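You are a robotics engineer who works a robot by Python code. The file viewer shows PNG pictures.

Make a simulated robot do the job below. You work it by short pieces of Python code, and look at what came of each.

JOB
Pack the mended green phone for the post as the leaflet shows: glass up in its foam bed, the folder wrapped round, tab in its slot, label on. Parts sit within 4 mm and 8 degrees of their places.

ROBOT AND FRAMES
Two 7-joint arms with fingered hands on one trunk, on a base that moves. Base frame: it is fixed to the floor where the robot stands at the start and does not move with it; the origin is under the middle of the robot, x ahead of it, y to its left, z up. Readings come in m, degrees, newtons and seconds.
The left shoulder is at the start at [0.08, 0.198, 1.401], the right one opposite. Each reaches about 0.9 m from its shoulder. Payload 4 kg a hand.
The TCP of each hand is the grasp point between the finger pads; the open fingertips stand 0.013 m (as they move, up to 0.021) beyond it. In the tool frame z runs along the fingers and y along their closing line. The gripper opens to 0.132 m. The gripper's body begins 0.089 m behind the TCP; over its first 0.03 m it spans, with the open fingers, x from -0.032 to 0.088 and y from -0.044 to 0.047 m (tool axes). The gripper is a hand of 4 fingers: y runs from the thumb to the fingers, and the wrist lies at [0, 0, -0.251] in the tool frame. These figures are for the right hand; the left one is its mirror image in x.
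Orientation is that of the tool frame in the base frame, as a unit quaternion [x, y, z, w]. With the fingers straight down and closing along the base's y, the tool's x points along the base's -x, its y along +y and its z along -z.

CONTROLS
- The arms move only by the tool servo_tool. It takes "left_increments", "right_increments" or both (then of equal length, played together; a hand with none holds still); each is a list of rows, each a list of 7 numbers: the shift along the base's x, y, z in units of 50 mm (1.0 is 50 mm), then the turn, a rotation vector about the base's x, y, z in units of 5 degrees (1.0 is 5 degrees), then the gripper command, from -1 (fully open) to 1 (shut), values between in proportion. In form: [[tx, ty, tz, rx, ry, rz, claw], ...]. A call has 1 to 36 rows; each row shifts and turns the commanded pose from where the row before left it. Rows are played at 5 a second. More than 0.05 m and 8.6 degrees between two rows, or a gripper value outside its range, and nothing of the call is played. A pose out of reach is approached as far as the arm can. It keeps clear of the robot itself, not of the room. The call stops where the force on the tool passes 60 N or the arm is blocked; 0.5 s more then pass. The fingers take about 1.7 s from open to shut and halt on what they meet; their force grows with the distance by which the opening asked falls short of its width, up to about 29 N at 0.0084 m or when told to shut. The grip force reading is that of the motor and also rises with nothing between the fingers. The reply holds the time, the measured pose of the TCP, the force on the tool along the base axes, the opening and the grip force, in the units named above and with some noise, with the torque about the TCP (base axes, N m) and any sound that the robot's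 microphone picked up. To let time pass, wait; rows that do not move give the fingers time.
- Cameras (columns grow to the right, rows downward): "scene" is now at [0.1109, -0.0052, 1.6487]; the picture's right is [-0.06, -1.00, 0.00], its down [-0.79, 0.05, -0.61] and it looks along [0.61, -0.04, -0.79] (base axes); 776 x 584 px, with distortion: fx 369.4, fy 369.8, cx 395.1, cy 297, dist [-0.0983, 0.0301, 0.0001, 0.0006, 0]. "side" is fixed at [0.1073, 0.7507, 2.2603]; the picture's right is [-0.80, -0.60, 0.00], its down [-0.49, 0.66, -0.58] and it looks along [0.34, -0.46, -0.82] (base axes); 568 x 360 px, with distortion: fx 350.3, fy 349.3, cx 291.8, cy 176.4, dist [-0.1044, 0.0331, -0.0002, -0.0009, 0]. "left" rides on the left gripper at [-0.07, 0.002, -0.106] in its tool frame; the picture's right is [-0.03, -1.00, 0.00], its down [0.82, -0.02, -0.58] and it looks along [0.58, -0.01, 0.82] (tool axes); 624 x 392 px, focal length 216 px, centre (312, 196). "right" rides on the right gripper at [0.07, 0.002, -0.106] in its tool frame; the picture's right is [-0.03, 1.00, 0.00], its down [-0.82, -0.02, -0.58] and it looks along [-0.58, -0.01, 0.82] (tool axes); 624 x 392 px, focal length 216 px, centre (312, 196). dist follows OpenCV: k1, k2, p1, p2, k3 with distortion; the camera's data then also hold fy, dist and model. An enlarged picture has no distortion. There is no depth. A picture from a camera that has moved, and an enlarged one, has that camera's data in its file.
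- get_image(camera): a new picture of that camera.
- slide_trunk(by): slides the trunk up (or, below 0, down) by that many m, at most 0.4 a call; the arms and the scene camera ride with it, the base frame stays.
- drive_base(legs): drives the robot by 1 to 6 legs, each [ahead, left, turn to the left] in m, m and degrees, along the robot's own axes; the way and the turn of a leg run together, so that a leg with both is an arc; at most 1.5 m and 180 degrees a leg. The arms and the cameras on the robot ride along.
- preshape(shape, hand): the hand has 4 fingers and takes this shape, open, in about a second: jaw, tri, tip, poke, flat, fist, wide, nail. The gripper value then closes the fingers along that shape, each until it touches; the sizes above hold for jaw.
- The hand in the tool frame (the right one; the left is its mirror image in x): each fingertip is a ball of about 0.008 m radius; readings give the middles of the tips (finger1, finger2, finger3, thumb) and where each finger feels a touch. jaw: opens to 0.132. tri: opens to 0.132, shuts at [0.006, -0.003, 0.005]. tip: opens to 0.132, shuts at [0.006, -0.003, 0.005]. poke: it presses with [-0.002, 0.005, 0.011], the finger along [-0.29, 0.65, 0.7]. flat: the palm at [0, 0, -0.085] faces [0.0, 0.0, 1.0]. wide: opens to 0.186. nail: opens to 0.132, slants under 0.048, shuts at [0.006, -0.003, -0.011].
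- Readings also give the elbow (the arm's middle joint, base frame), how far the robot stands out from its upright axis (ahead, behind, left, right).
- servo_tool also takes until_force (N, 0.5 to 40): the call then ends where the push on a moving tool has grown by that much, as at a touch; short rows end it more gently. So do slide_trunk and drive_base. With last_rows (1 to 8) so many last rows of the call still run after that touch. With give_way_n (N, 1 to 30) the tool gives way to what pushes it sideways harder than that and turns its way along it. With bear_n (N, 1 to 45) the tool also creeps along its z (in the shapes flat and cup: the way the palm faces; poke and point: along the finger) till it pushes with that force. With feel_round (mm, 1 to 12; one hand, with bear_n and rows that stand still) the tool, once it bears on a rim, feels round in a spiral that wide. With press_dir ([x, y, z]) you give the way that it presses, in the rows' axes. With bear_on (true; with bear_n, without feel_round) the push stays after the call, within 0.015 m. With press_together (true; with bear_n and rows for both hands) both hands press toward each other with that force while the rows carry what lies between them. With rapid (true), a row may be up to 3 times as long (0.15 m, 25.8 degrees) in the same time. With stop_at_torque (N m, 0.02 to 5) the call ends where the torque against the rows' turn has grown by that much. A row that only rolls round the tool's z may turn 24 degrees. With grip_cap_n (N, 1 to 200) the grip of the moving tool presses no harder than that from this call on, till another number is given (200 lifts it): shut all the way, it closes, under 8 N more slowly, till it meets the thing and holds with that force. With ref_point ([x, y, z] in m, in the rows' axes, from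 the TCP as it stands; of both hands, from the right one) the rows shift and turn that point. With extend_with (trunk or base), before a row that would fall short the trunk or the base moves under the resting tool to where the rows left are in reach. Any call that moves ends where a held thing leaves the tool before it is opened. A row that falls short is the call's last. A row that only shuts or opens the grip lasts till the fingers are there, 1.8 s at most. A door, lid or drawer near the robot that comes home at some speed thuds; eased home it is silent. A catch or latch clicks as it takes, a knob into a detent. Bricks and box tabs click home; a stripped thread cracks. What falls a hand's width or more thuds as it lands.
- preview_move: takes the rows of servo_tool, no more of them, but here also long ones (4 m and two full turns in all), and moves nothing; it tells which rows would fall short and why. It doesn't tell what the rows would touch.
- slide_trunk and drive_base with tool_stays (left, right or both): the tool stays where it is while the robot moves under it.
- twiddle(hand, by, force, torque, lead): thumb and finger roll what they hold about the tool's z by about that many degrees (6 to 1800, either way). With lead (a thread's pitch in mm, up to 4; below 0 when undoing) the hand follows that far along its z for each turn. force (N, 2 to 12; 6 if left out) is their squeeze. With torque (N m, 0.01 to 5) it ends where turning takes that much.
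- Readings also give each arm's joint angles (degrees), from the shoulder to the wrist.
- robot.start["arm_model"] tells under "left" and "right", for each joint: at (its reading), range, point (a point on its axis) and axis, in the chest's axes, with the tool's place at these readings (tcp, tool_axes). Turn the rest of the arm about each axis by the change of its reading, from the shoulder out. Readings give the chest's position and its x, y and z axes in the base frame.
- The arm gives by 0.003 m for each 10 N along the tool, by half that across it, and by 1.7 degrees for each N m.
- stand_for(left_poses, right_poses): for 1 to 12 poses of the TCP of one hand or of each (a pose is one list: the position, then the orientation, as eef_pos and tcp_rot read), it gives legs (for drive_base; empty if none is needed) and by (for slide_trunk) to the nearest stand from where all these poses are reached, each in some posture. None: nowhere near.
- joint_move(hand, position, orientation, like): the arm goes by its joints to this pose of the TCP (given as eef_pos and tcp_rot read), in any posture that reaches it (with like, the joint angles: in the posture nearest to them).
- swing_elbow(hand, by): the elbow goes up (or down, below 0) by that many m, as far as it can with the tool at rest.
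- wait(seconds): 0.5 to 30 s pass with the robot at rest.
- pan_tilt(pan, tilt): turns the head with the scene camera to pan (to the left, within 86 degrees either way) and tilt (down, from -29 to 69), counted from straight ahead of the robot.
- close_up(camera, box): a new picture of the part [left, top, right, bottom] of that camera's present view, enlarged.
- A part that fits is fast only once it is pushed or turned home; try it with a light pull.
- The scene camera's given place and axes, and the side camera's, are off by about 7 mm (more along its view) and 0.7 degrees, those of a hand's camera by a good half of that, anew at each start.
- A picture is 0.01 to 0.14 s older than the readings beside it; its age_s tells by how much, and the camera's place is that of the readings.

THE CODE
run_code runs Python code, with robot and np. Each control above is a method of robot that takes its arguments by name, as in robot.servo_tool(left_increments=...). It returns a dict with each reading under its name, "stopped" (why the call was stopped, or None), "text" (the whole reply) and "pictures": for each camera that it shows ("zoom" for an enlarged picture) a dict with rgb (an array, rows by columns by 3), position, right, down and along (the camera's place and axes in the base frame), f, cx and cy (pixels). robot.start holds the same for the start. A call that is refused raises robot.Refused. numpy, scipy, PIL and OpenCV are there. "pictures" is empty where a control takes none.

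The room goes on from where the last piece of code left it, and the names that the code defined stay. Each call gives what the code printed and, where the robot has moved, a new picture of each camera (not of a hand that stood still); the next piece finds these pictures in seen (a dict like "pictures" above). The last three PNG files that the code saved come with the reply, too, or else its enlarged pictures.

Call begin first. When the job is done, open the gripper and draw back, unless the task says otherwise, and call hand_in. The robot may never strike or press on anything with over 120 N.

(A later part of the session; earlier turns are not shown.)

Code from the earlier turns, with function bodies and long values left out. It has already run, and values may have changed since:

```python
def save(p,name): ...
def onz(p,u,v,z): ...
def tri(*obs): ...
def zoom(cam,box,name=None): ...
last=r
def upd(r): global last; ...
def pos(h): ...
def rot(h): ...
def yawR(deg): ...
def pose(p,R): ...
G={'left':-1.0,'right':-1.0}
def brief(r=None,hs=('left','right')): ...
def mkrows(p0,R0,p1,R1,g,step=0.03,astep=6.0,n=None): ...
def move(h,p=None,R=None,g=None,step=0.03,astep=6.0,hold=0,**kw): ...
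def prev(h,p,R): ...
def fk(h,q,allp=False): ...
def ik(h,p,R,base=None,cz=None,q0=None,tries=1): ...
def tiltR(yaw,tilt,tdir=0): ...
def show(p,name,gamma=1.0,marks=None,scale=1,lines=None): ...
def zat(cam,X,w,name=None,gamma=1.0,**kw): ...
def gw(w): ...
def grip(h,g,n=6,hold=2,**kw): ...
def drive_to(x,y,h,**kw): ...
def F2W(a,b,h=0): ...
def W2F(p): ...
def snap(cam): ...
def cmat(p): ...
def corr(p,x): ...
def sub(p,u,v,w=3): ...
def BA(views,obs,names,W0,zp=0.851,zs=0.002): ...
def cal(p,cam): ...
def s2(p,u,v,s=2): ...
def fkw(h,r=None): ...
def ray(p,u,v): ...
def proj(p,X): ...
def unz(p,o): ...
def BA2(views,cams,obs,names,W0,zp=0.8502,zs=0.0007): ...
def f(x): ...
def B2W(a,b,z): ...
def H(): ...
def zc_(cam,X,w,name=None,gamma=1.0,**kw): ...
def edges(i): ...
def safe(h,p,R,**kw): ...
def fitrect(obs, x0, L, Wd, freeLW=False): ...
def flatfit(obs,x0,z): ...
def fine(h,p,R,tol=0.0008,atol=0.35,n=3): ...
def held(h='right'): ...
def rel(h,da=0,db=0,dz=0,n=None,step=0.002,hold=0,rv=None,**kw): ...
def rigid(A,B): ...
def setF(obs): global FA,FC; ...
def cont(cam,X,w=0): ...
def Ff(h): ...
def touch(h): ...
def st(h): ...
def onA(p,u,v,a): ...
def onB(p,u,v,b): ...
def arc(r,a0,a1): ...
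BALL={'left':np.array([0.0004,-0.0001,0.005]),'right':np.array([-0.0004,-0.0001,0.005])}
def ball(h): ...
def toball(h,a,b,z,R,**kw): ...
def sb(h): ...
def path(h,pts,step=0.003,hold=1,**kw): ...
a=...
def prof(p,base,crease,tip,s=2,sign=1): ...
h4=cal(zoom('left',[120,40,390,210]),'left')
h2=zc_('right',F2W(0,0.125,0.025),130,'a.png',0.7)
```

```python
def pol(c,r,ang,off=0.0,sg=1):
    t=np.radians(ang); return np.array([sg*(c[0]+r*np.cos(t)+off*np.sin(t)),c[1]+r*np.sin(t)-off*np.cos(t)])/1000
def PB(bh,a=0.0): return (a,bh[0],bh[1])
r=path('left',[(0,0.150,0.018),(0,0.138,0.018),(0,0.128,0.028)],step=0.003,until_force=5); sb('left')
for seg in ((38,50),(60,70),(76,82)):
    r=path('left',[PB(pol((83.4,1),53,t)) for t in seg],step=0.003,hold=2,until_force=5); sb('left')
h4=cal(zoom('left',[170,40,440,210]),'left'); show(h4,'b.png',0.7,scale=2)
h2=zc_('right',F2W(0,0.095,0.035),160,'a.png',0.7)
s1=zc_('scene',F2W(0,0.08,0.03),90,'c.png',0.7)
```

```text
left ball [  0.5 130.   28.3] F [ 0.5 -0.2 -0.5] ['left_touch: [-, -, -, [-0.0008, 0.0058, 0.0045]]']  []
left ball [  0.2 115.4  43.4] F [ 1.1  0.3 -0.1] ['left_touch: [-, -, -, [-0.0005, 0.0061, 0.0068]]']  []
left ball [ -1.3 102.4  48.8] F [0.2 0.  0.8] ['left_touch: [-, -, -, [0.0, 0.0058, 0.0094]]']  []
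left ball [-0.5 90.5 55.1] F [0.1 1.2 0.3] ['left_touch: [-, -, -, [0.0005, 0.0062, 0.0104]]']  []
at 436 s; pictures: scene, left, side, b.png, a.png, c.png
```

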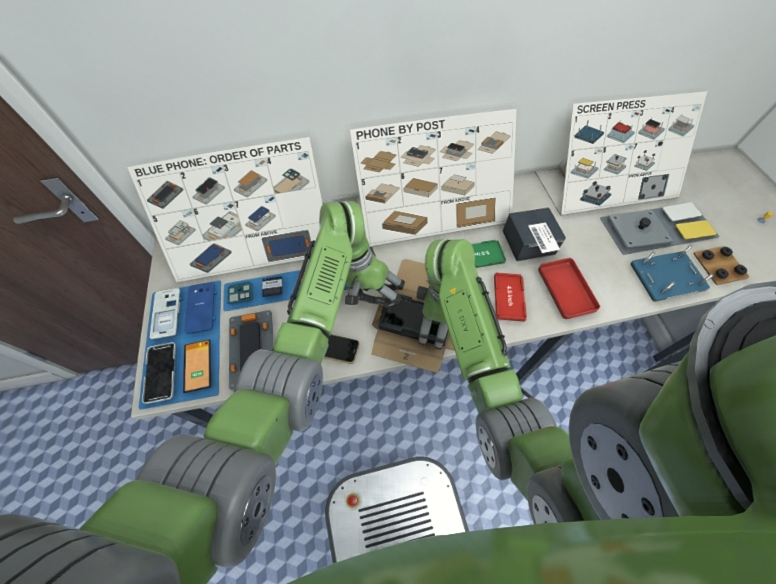

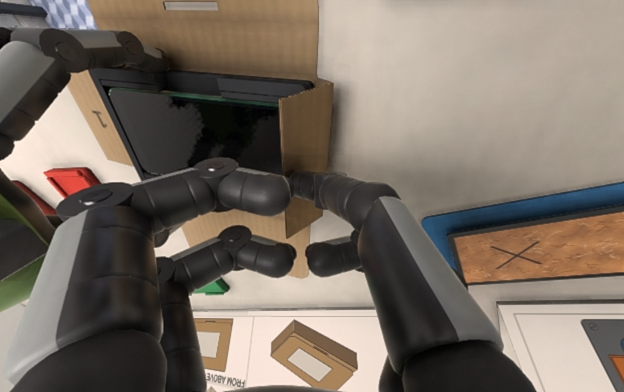

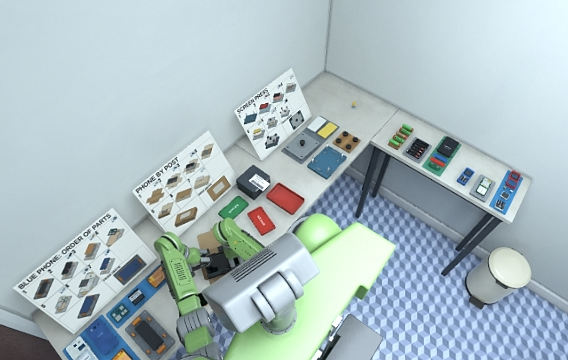

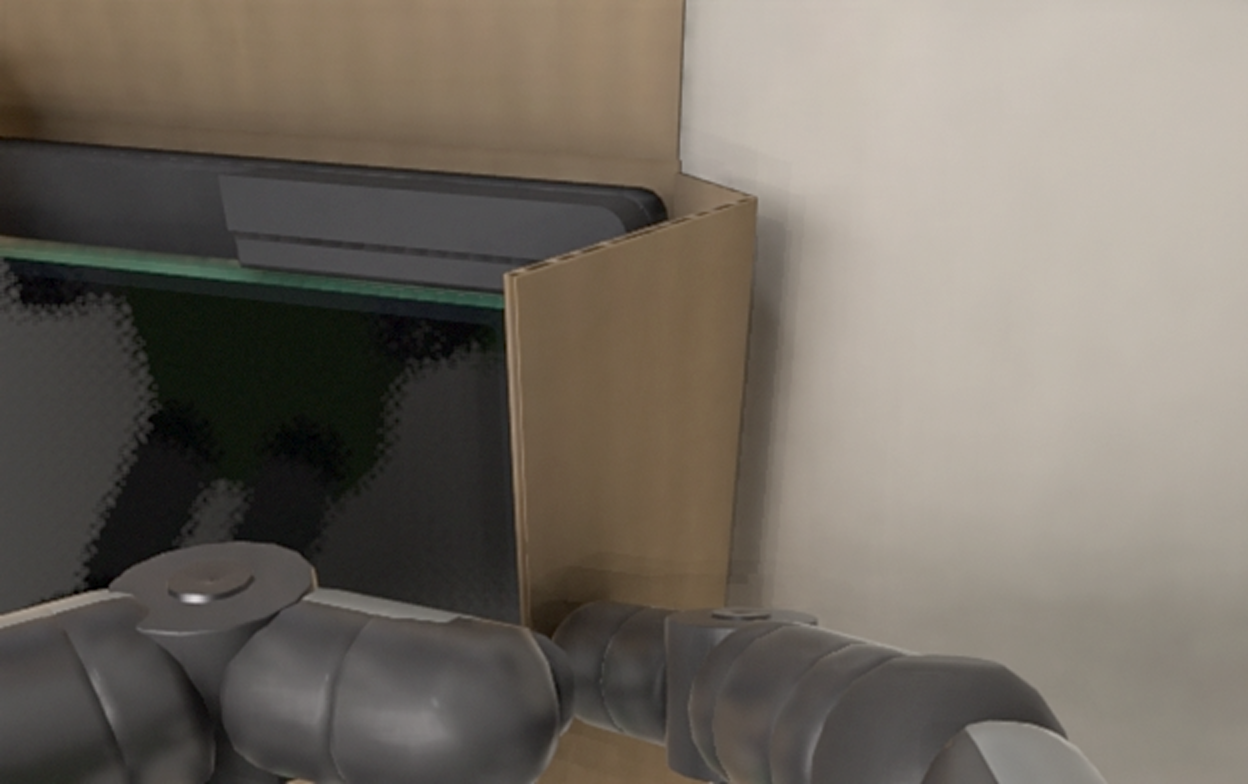

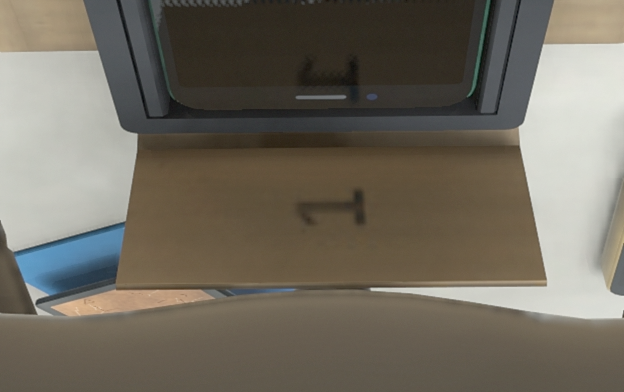

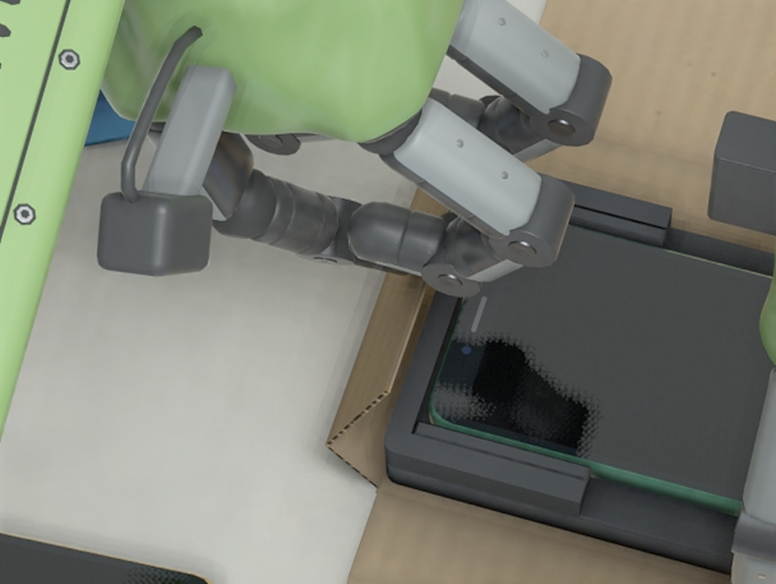

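```python
T=W2F(tri(s2(h4,510,274),(h2,546,284))[0])*1000; C=W2F(tri(s2(h4,754,198),(h2,520,146))[0])*1000; print(T,C,np.degrees(np.arctan2(C[2]-1,C[1]-83.4)),np.degrees(np.arctan2(T[2]-C[2],T[1]-C[1])))
cr=(101.5,19)
for seg in ((125,135),(145,155),(163,169)):
    r=path('left',[PB(pol(cr,29,t,8.5)) for t in seg],step=0.003,hold=2,until_force=5); sb('left')
h4=cal(zoom('left',[190,40,460,210]),'left'); show(h4,'b.png',0.7,scale=2)
h2=zc_('right',F2W(0,0.095,0.025),160,'a.png',0.7)
s1=zc_('scene',F2W(0,0.08,0.03),90,'c.png',0.7)
```

```text
[-44.876   78.3133  56.5439] [-48.8917  95.7206  20.7207] 58.004864128218074 115.91618677796149
left ball [ 1.  87.3 44.4] F [-0.7  0.9  0.3] ['left_touch: [-, -, -, [-0.0004, 0.0007, 0.0157]]']  []
left ball [-0.6 80.5 39.5] F [0.8 0.2 1. ] ['left_touch: [-, -, -, [-0.0017, 0.0007, 0.0167]]']  []
left ball [-0.7 73.9 35.9] F [-0.3 -0.4  1.8] ['left_touch: [-, -, -, [-0.0006, 0.0013, 0.0152]]'] stopped in row 5 (left hand): the force on the tool changed  []
at 441 s; pictures: scene, left, side, b.png, a.png, c.png
```

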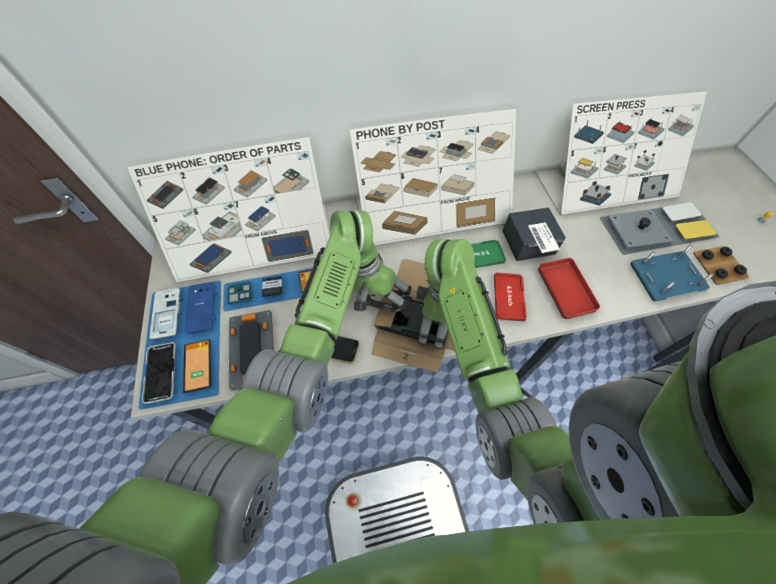

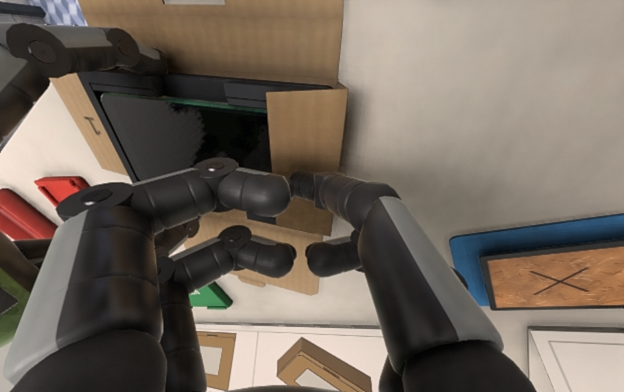

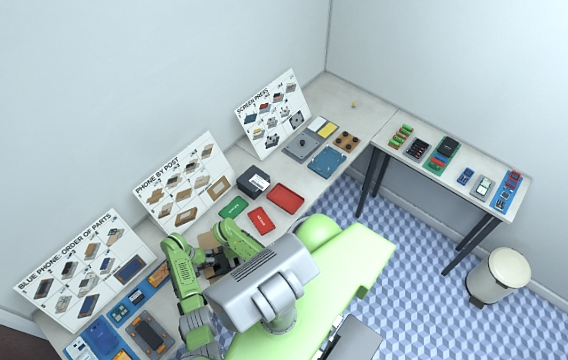

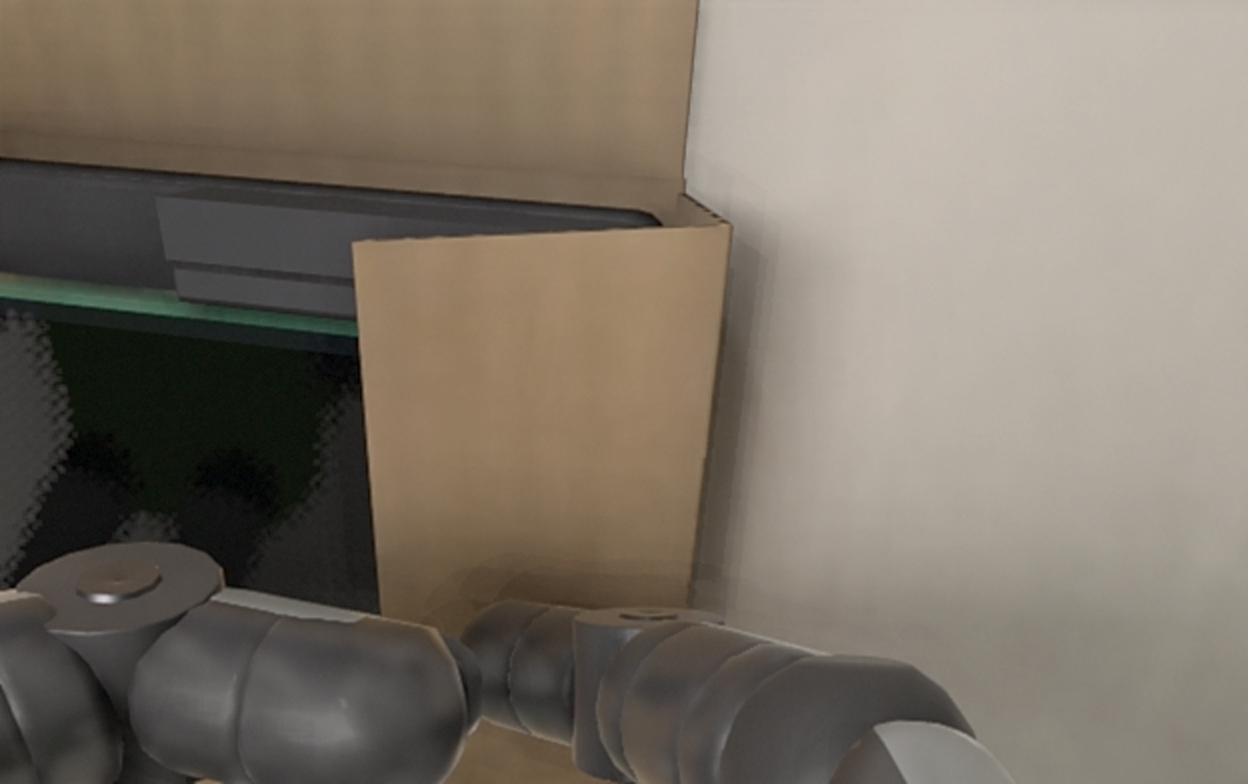

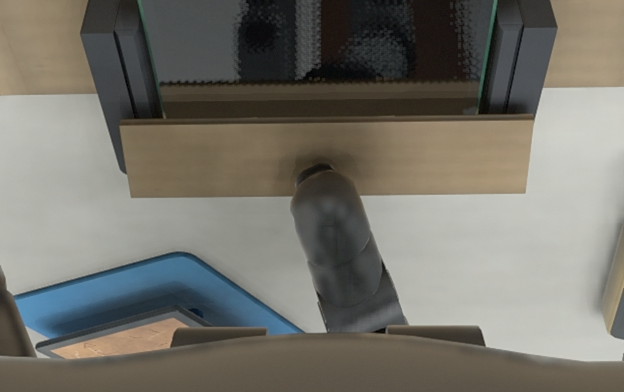

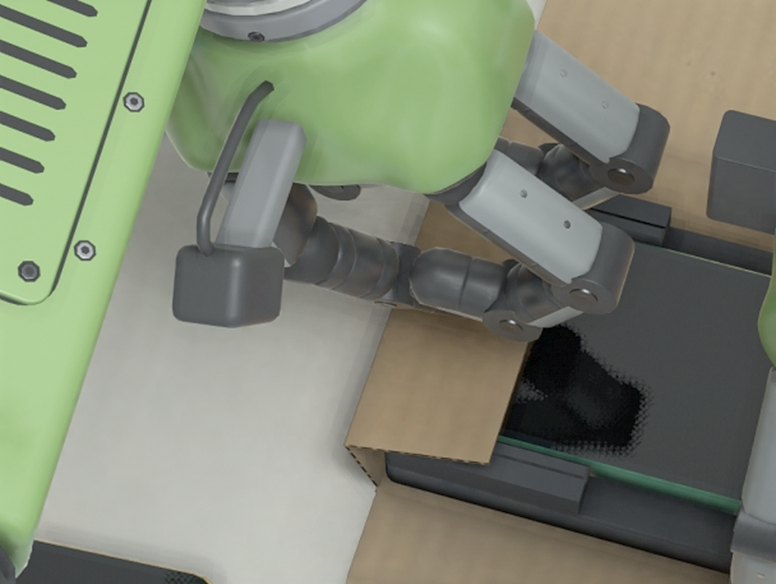

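```python
def angs(T,C,b0=83.4,ax=1,sg=1):
    w=np.degrees(np.arctan2(C[2]-1,sg*C[ax]-b0)); f=np.degrees(np.arctan2(T[2]-C[2],sg*(T[ax]-C[ax])))%360
    print('tip',T.round(1),'crease',C.round(1),'wall %.0f flap %.0f bend %.0f'%(w,f,f-w))
angs(W2F(tri(s2(h4,353,241),(h2,534,119),(s1,490,463))[0])*1000,W2F(tri(s2(h4,731,225),(h2,526,192),(s1,346,445))[0])*1000)
r=path('left',[(0,0.085,0.055),(0,0.11,0.07)],step=0.005,hold=3); sb('left')
h4=cal(zoom('left',[150,40,420,210]),'left'); show(h4,'b.png',0.7,scale=2)
h2=zc_('right',F2W(0,0.095,0.025),160,'a.png',0.7)
s1=zc_('scene',F2W(0,0.08,0.03),90,'c.png',0.7)
```

```text
tip [-44.6  50.9  27.8] crease [-48.7  90.9  23.8] wall 72 flap 174 bend 102
left ball [  2.1 110.2  70.1] F [-0.7 -0.3 -0.5] []  []
at 444 s; pictures: scene, left, side, b.png, a.png, c.png
```

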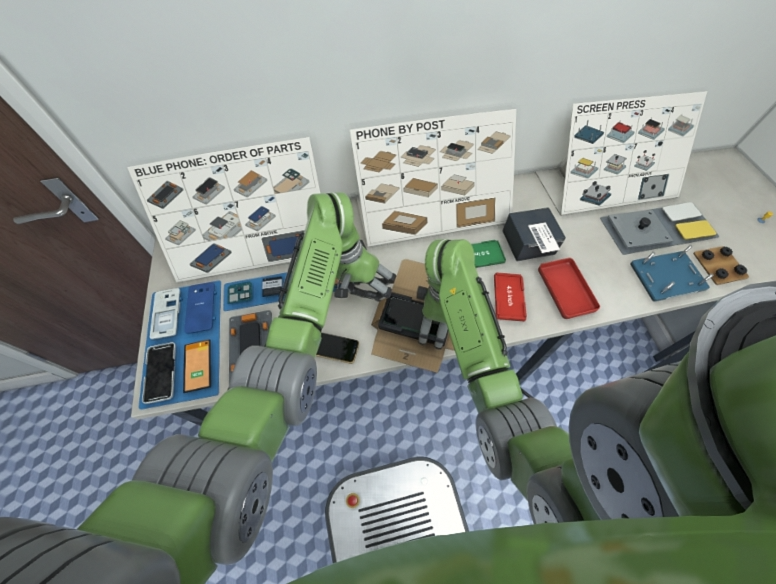

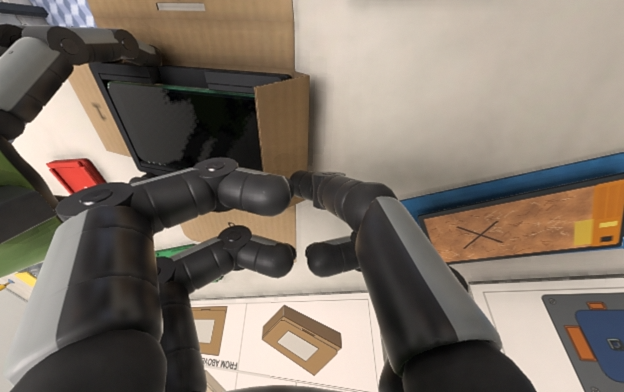

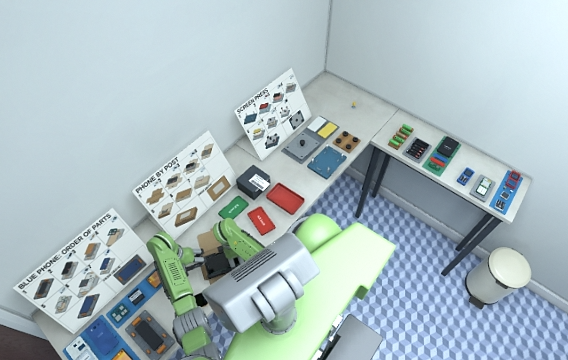

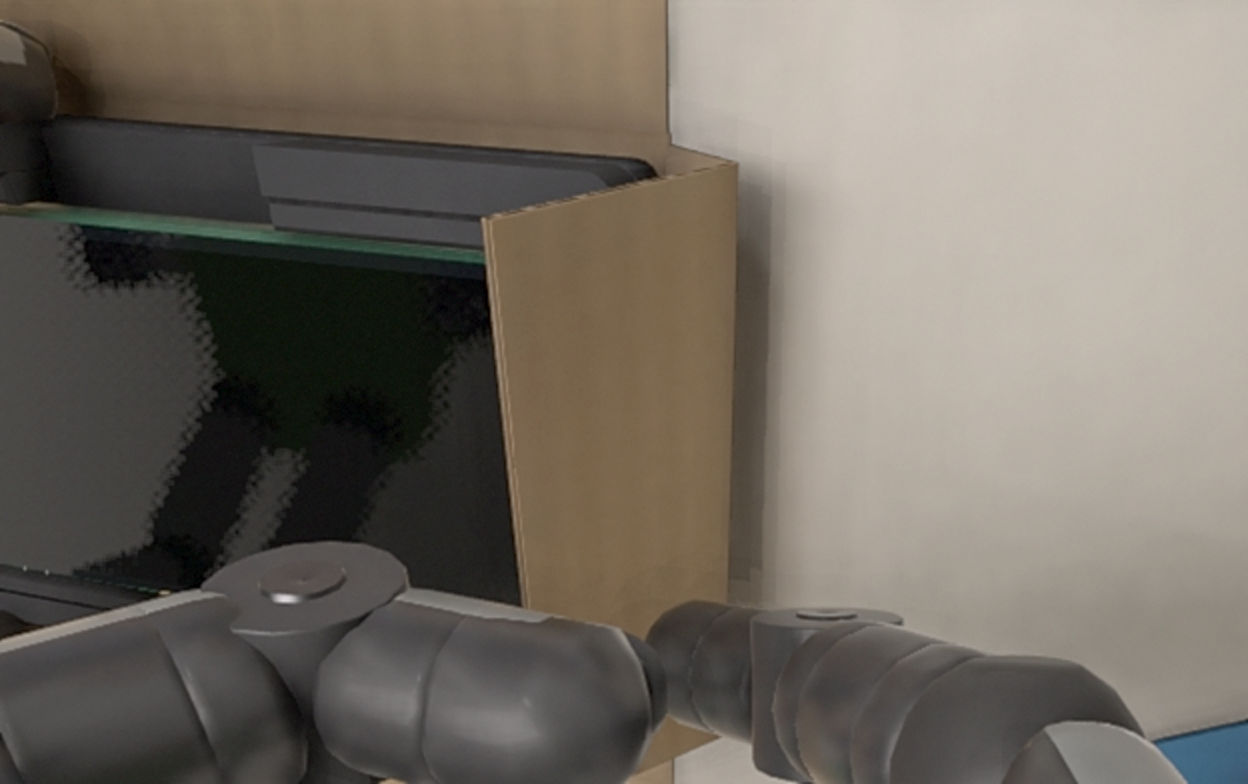

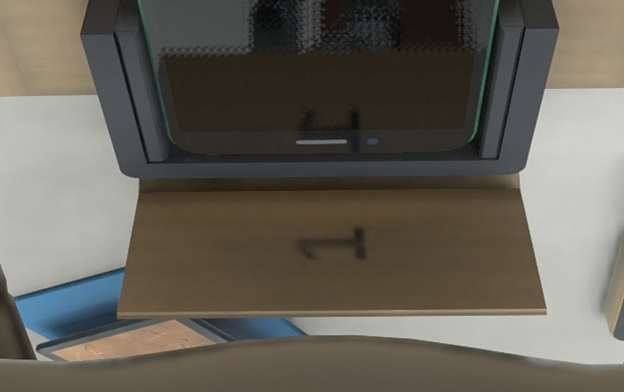

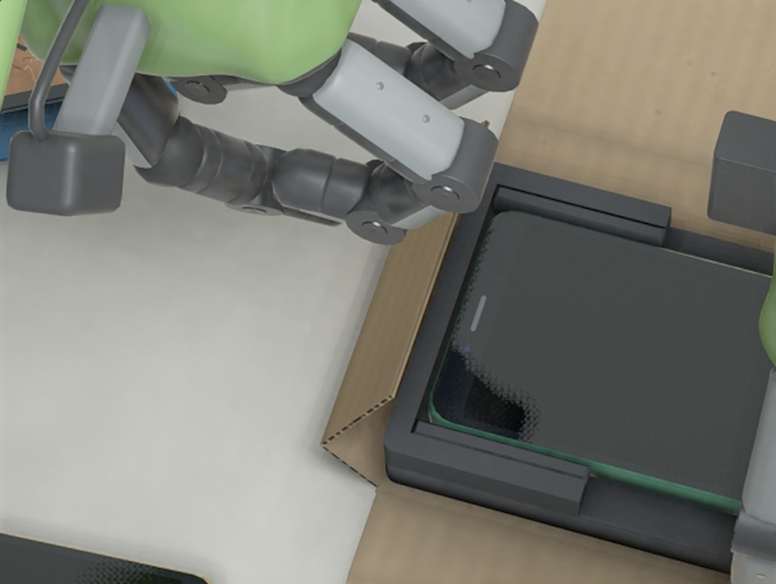

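```python
angs(W2F(tri(s2(h4,487,218),(h2,546,312),(s1,393,396))[0])*1000,W2F(tri(s2(h4,738,163),(h2,520,188),(s1,323,444))[0])*1000)
print(W2F(tri(s2(h4,671,145),(s1,376,487))[0])*1000)
```

```text
tip [-44.7  78.   53.3] crease [-48.6  98.3  18.8] wall 50 flap 120 bend 70
[-48.1933  83.2784   0.1762]
at 444 s; pictures: none, as the robot has not moved
```

```python
r=path('left',[(0,0.100,0.052),(0,0.092,0.042),(0,0.090,0.035)],step=0.003,until_force=5); sb('left')
r=path('left',[(0,0.094,0.031),(0,0.098,0.027)],step=0.002,until_force=6,hold=2); sb('left')
h4=cal(zoom('left',[150,40,420,210]),'left'); show(h4,'b.png',0.7,scale=2)
s1=zc_('scene',F2W(0,0.08,0.03),90,'c.png',0.7)
```

```text
left ball [-0.3 91.1 33.4] F [0.1 0.1 2.1] ['left_touch: [-, -, -, [-0.002, 0.001, 0.0141]]']  []
left ball [-0.9 98.3 28.7] F [0.9 0.4 1.8] ['left_touch: [-, -, -, [-0.0016, -0.001, 0.016]]']  []
at 449 s; pictures: scene, left, side, b.png, c.png
```

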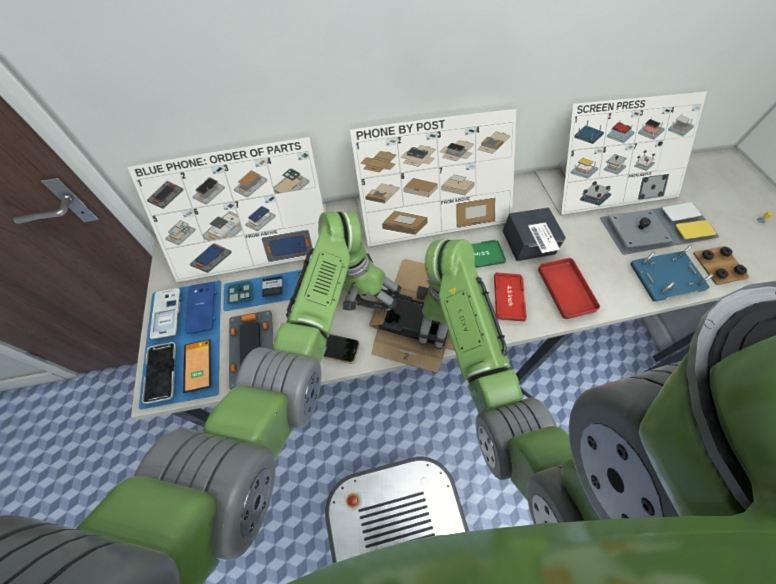

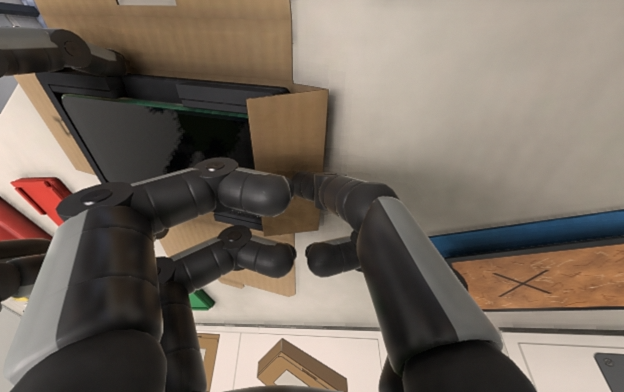

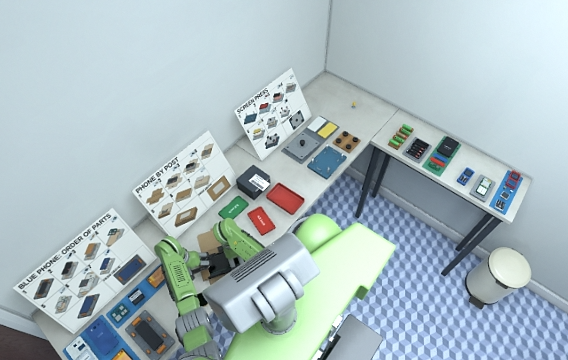

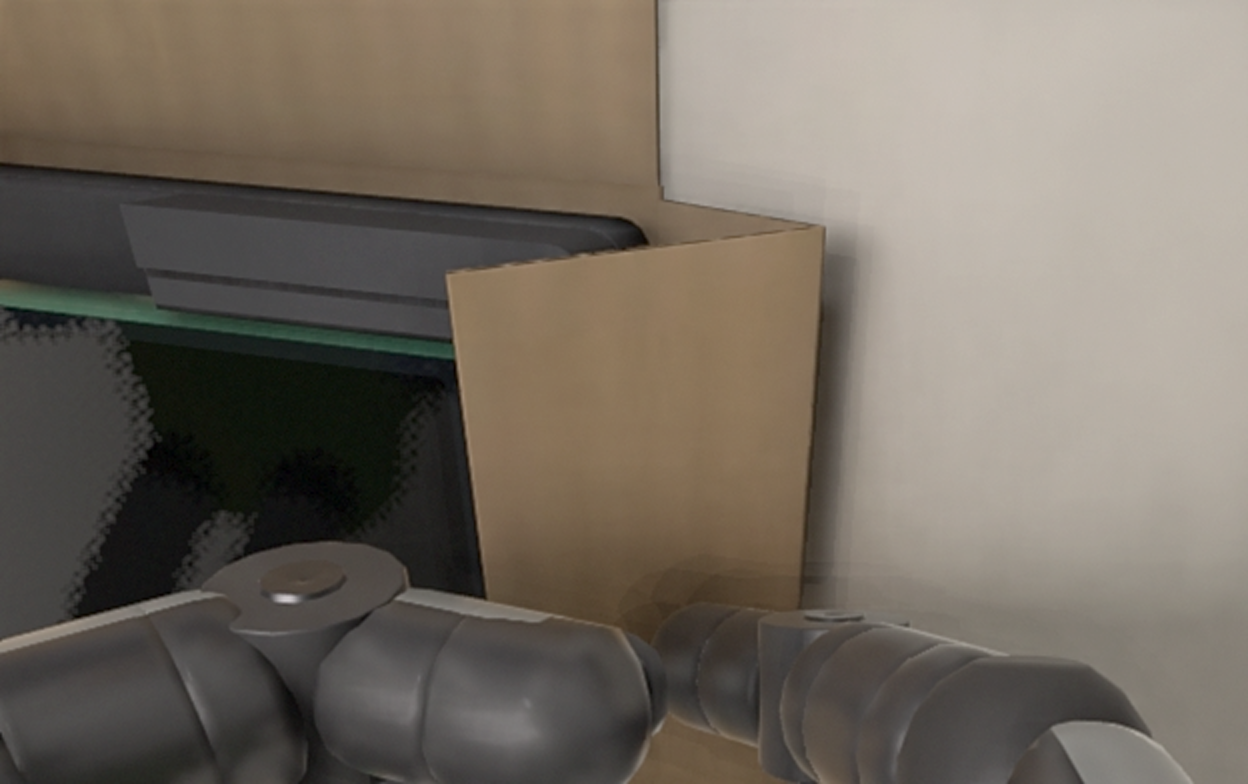

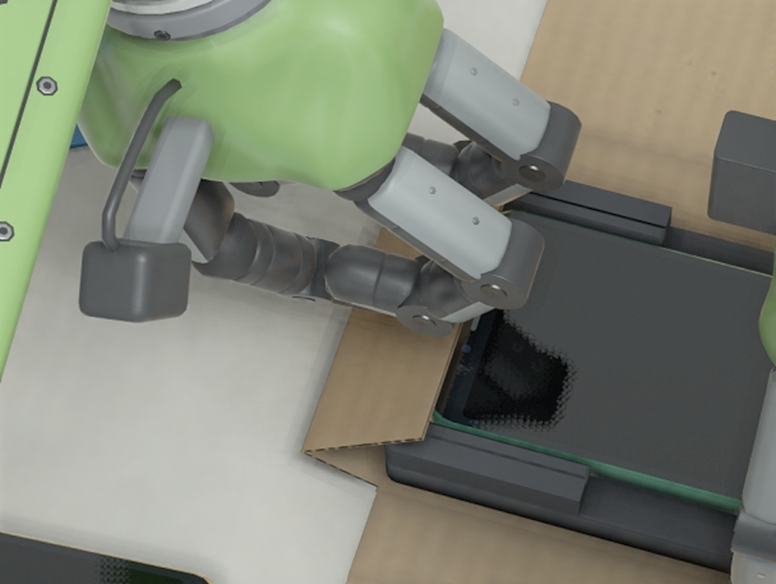

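```python
angs(W2F(tri(s2(h4,447,273),(s1,424,439))[0])*1000,W2F(tri(s2(h4,824,227),(s1,305,452))[0])*1000)
r=upd(robot.wait(seconds=8))
r=path('left',[(0,0.105,0.045),(0,0.125,0.06)],step=0.005,hold=3); sb('left')
h4=cal(zoom('left',[150,40,420,210]),'left'); show(h4,'b.png',0.7,scale=2)
s1=zc_('scene',F2W(0,0.08,0.03),90,'c.png',0.7)
```

```text
tip [-43.8  69.8  30.4] crease [-47.4 104.2   8.5] wall 20 flap 148 bend 128
left ball [ -0.1 122.7  59.1] F [1.2 0.1 0.1] []  []
at 460 s; pictures: scene, left, side, b.png, c.png
```

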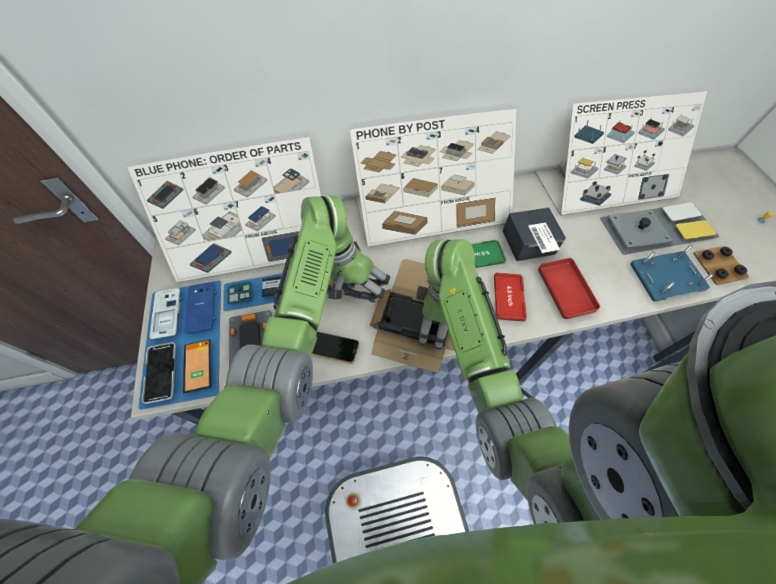

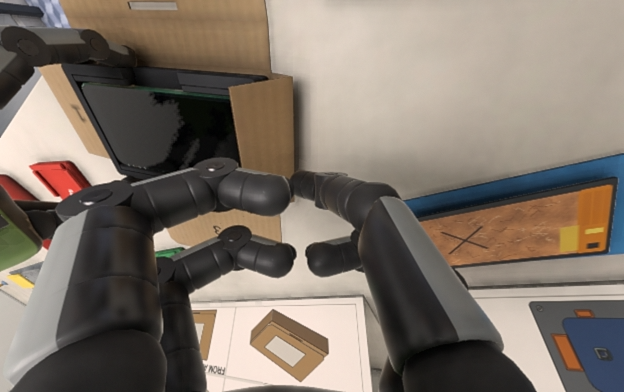

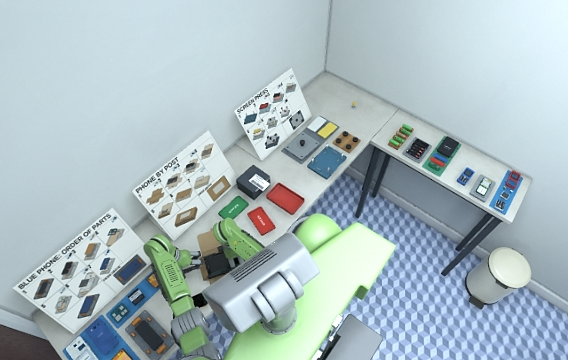

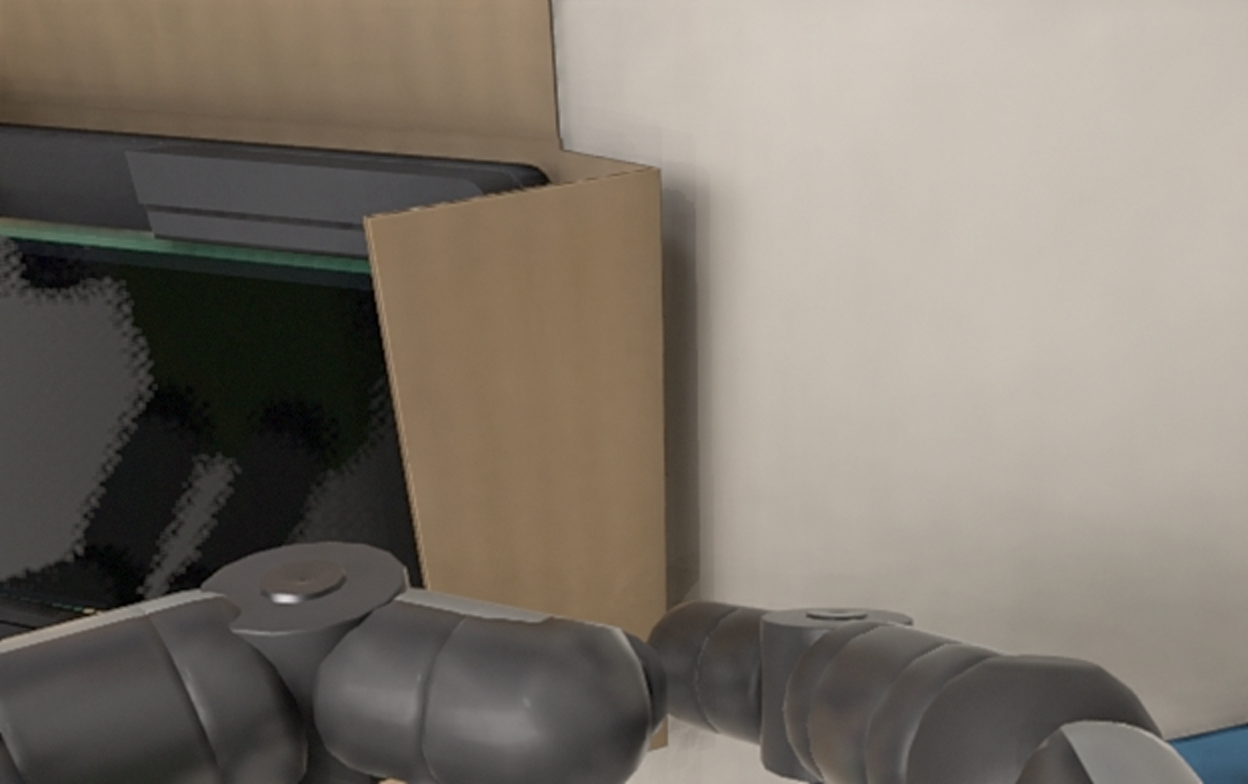

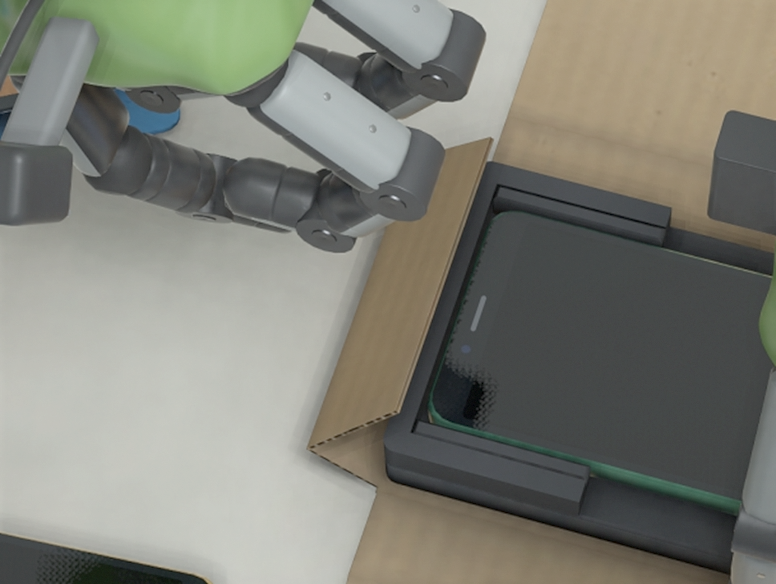

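```python
angs(W2F(tri(s2(h4,367,217),(s1,397,412))[0])*1000,W2F(tri(s2(h4,660,169),(s1,309,449))[0])*1000)
st('right')
r=rel('right',0,0,0.008,step=0.0015,hold=2); st('right')
r=rel('right',0,-0.010,0,n=5,hold=2); st('right')
r=rel('right',0,0,-0.010,step=0.001,until_force=3); r=rel('right',0,0,-0.002,n=2,hold=2); st('right')
r=path('left',[(0,0.122,0.03),(0,0.118,0.0125)],step=0.004,until_force=4); sb('left')
r=path('left',[(0,0.110,0.0125),(0,0.106,0.016),(0,0.100,0.021),(0,0.094,0.023)],step=0.002,until_force=6,hold=2); sb('left')
s1=zc_('scene',F2W(0,0.08,0.03),90,'c.png',0.7)
```

```text
tip [-43.7  77.   43.2] crease [-47.3 102.7  11.7] wall 29 flap 129 bend 100
right [  1.3 -46.6  20.2] F [-0.3 -1.4 10.9] w 0.0916 ['right_touch: [[0.0178, 0.0477, 0.0057], [-0.0182, 0.0473, 0.0058], [-0.0185, -0.0493, 0.0057], [0.0178, -0.0495, 0.0048]]']  []
right [ -0.2 -47.3  21.4] F [-0.3 -0.4 -2.6] w 0.0924 ['right_touch: [[0.0172, 0.0471, 0.0058], [-0.0181, 0.0469, 0.0063], [-0.0171, -0.0481, 0.0051], [0.018, -0.0497, 0.0061]]']  []
right [ -0.9 -56.6  22.6] F [-1.3  0.2 -1.5] w 0.0925 ['right_touch: [[0.0183, 0.0474, 0.0063], [-0.0169, 0.0467, 0.0063], [-0.0181, -0.0493, 0.0056], [0.0184, -0.0495, 0.0066]]']  []
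right [ -0.5 -56.7  19.5] F [-0.4 -0.6  1.7] w 0.0924 ['right_touch: [[0.0184, 0.0472, 0.0061], [-0.0186, 0.0472, 0.0059], [-0.0172, -0.049, 0.0059], [0.0175, -0.0489, 0.0053]]']  []
left ball [  0.5 119.2  11.5] F [-0.5 -0.4  0.2] []  []
left ball [-1.1 94.2 26.3] F [1.2 1.2 0.1] ['left_touch: [-, -, -, [-0.0003, 0.0062, 0.0082]]']  []
at 474 s; pictures: scene, right, left, side, c.png
```

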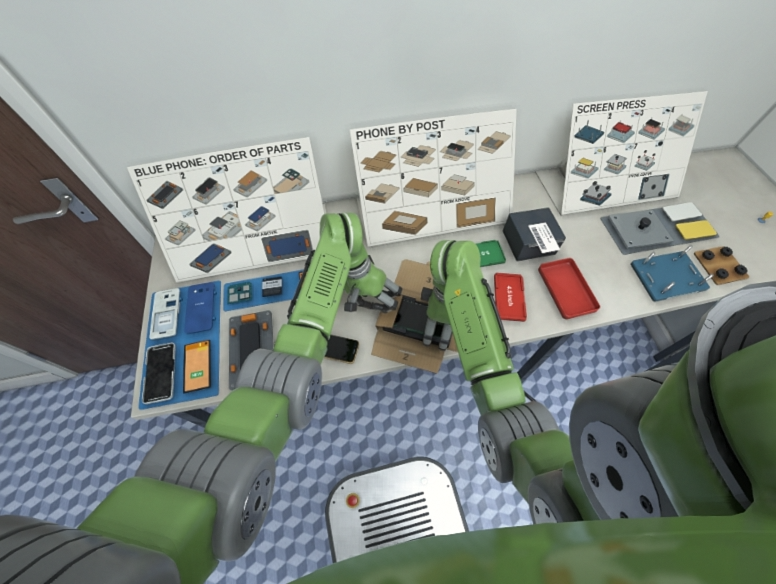

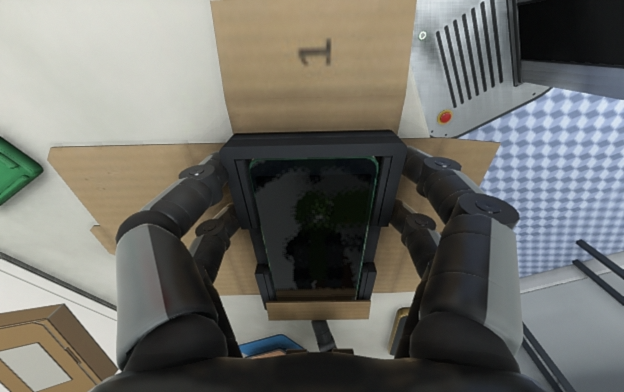

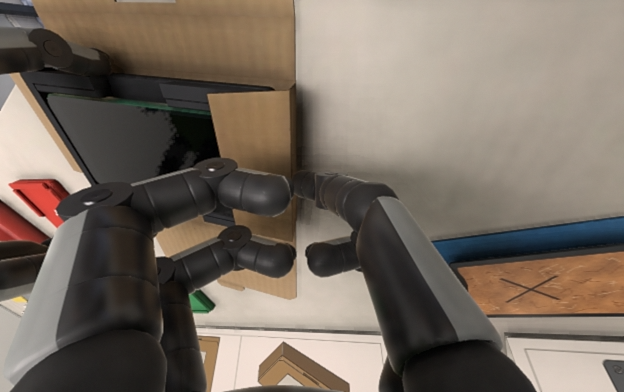

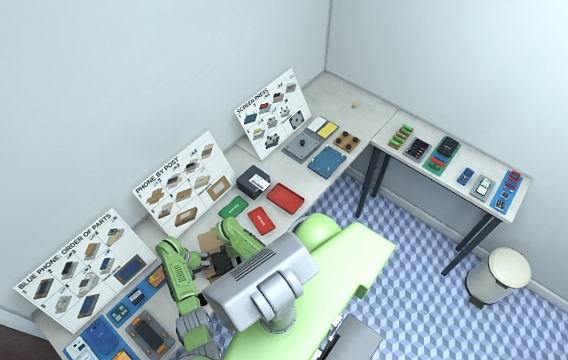

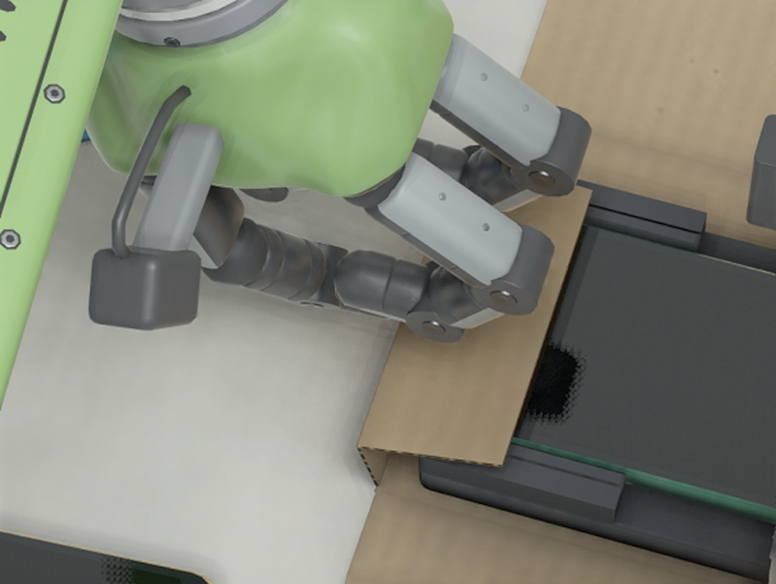

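```python
r=upd(robot.servo_tool(right_increments=[[0]*6+[G['right']]]*5,bear_n=9,bear_on=True)); st('right')
r=path('left',[(0,0.097,0.019),(0,0.092,0.020)],step=0.002,until_force=6); sb('left')
r=path('left',[(0,0.087,0.0215),(0,0.0825,0.0225)],step=0.0015,until_force=5,hold=2); sb('left')
s1=zc_('scene',F2W(0,0.08,0.03),90,'a.png',0.7)
r=upd(robot.wait(seconds=5)); sb('left')
r=path('left',[(0,0.115,0.024),(0,0.125,0.06)],step=0.004,hold=3); sb('left')
h4=cal(zoom('left',[130,40,400,210]),'left'); show(h4,'b.png',0.7,scale=2)
s1=zc_('scene',F2W(0,0.08,0.03),90,'c.png',0.7)
```

```text
right [  1.8 -56.1  18.5] F [-1.4 -0.2  6.9] w 0.0919 ['right_touch: [[0.0173, 0.0464, 0.0062], [-0.0178, 0.0468, 0.0054], [-0.0188, -0.0495, 0.0056], [0.0191, -0.0485, 0.0046]]']  []
left ball [-0.1 93.9 18.9] F [-0.2  0.7  0.4] ['left_touch: [-, -, -, [0.0001, 0.0072, 0.0065]]']  []
left ball [-0.4 82.6 21.6] F [ 0.9  4.6 -1.3] ['left_touch: [-, -, -, [0.0004, 0.0022, 0.0096]]']  []
left ball [-0.3 82.8 21.2] F [-0.1  5.6 -1.1] ['left_touch: [-, -, -, [-0.0003, 0.0054, 0.0094]]']  []
left ball [  0.4 124.4  60.5] F [-0.1  0.4  0.4] []  []
at 489 s; pictures: scene, left, side, a.png, b.png, c.png
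```

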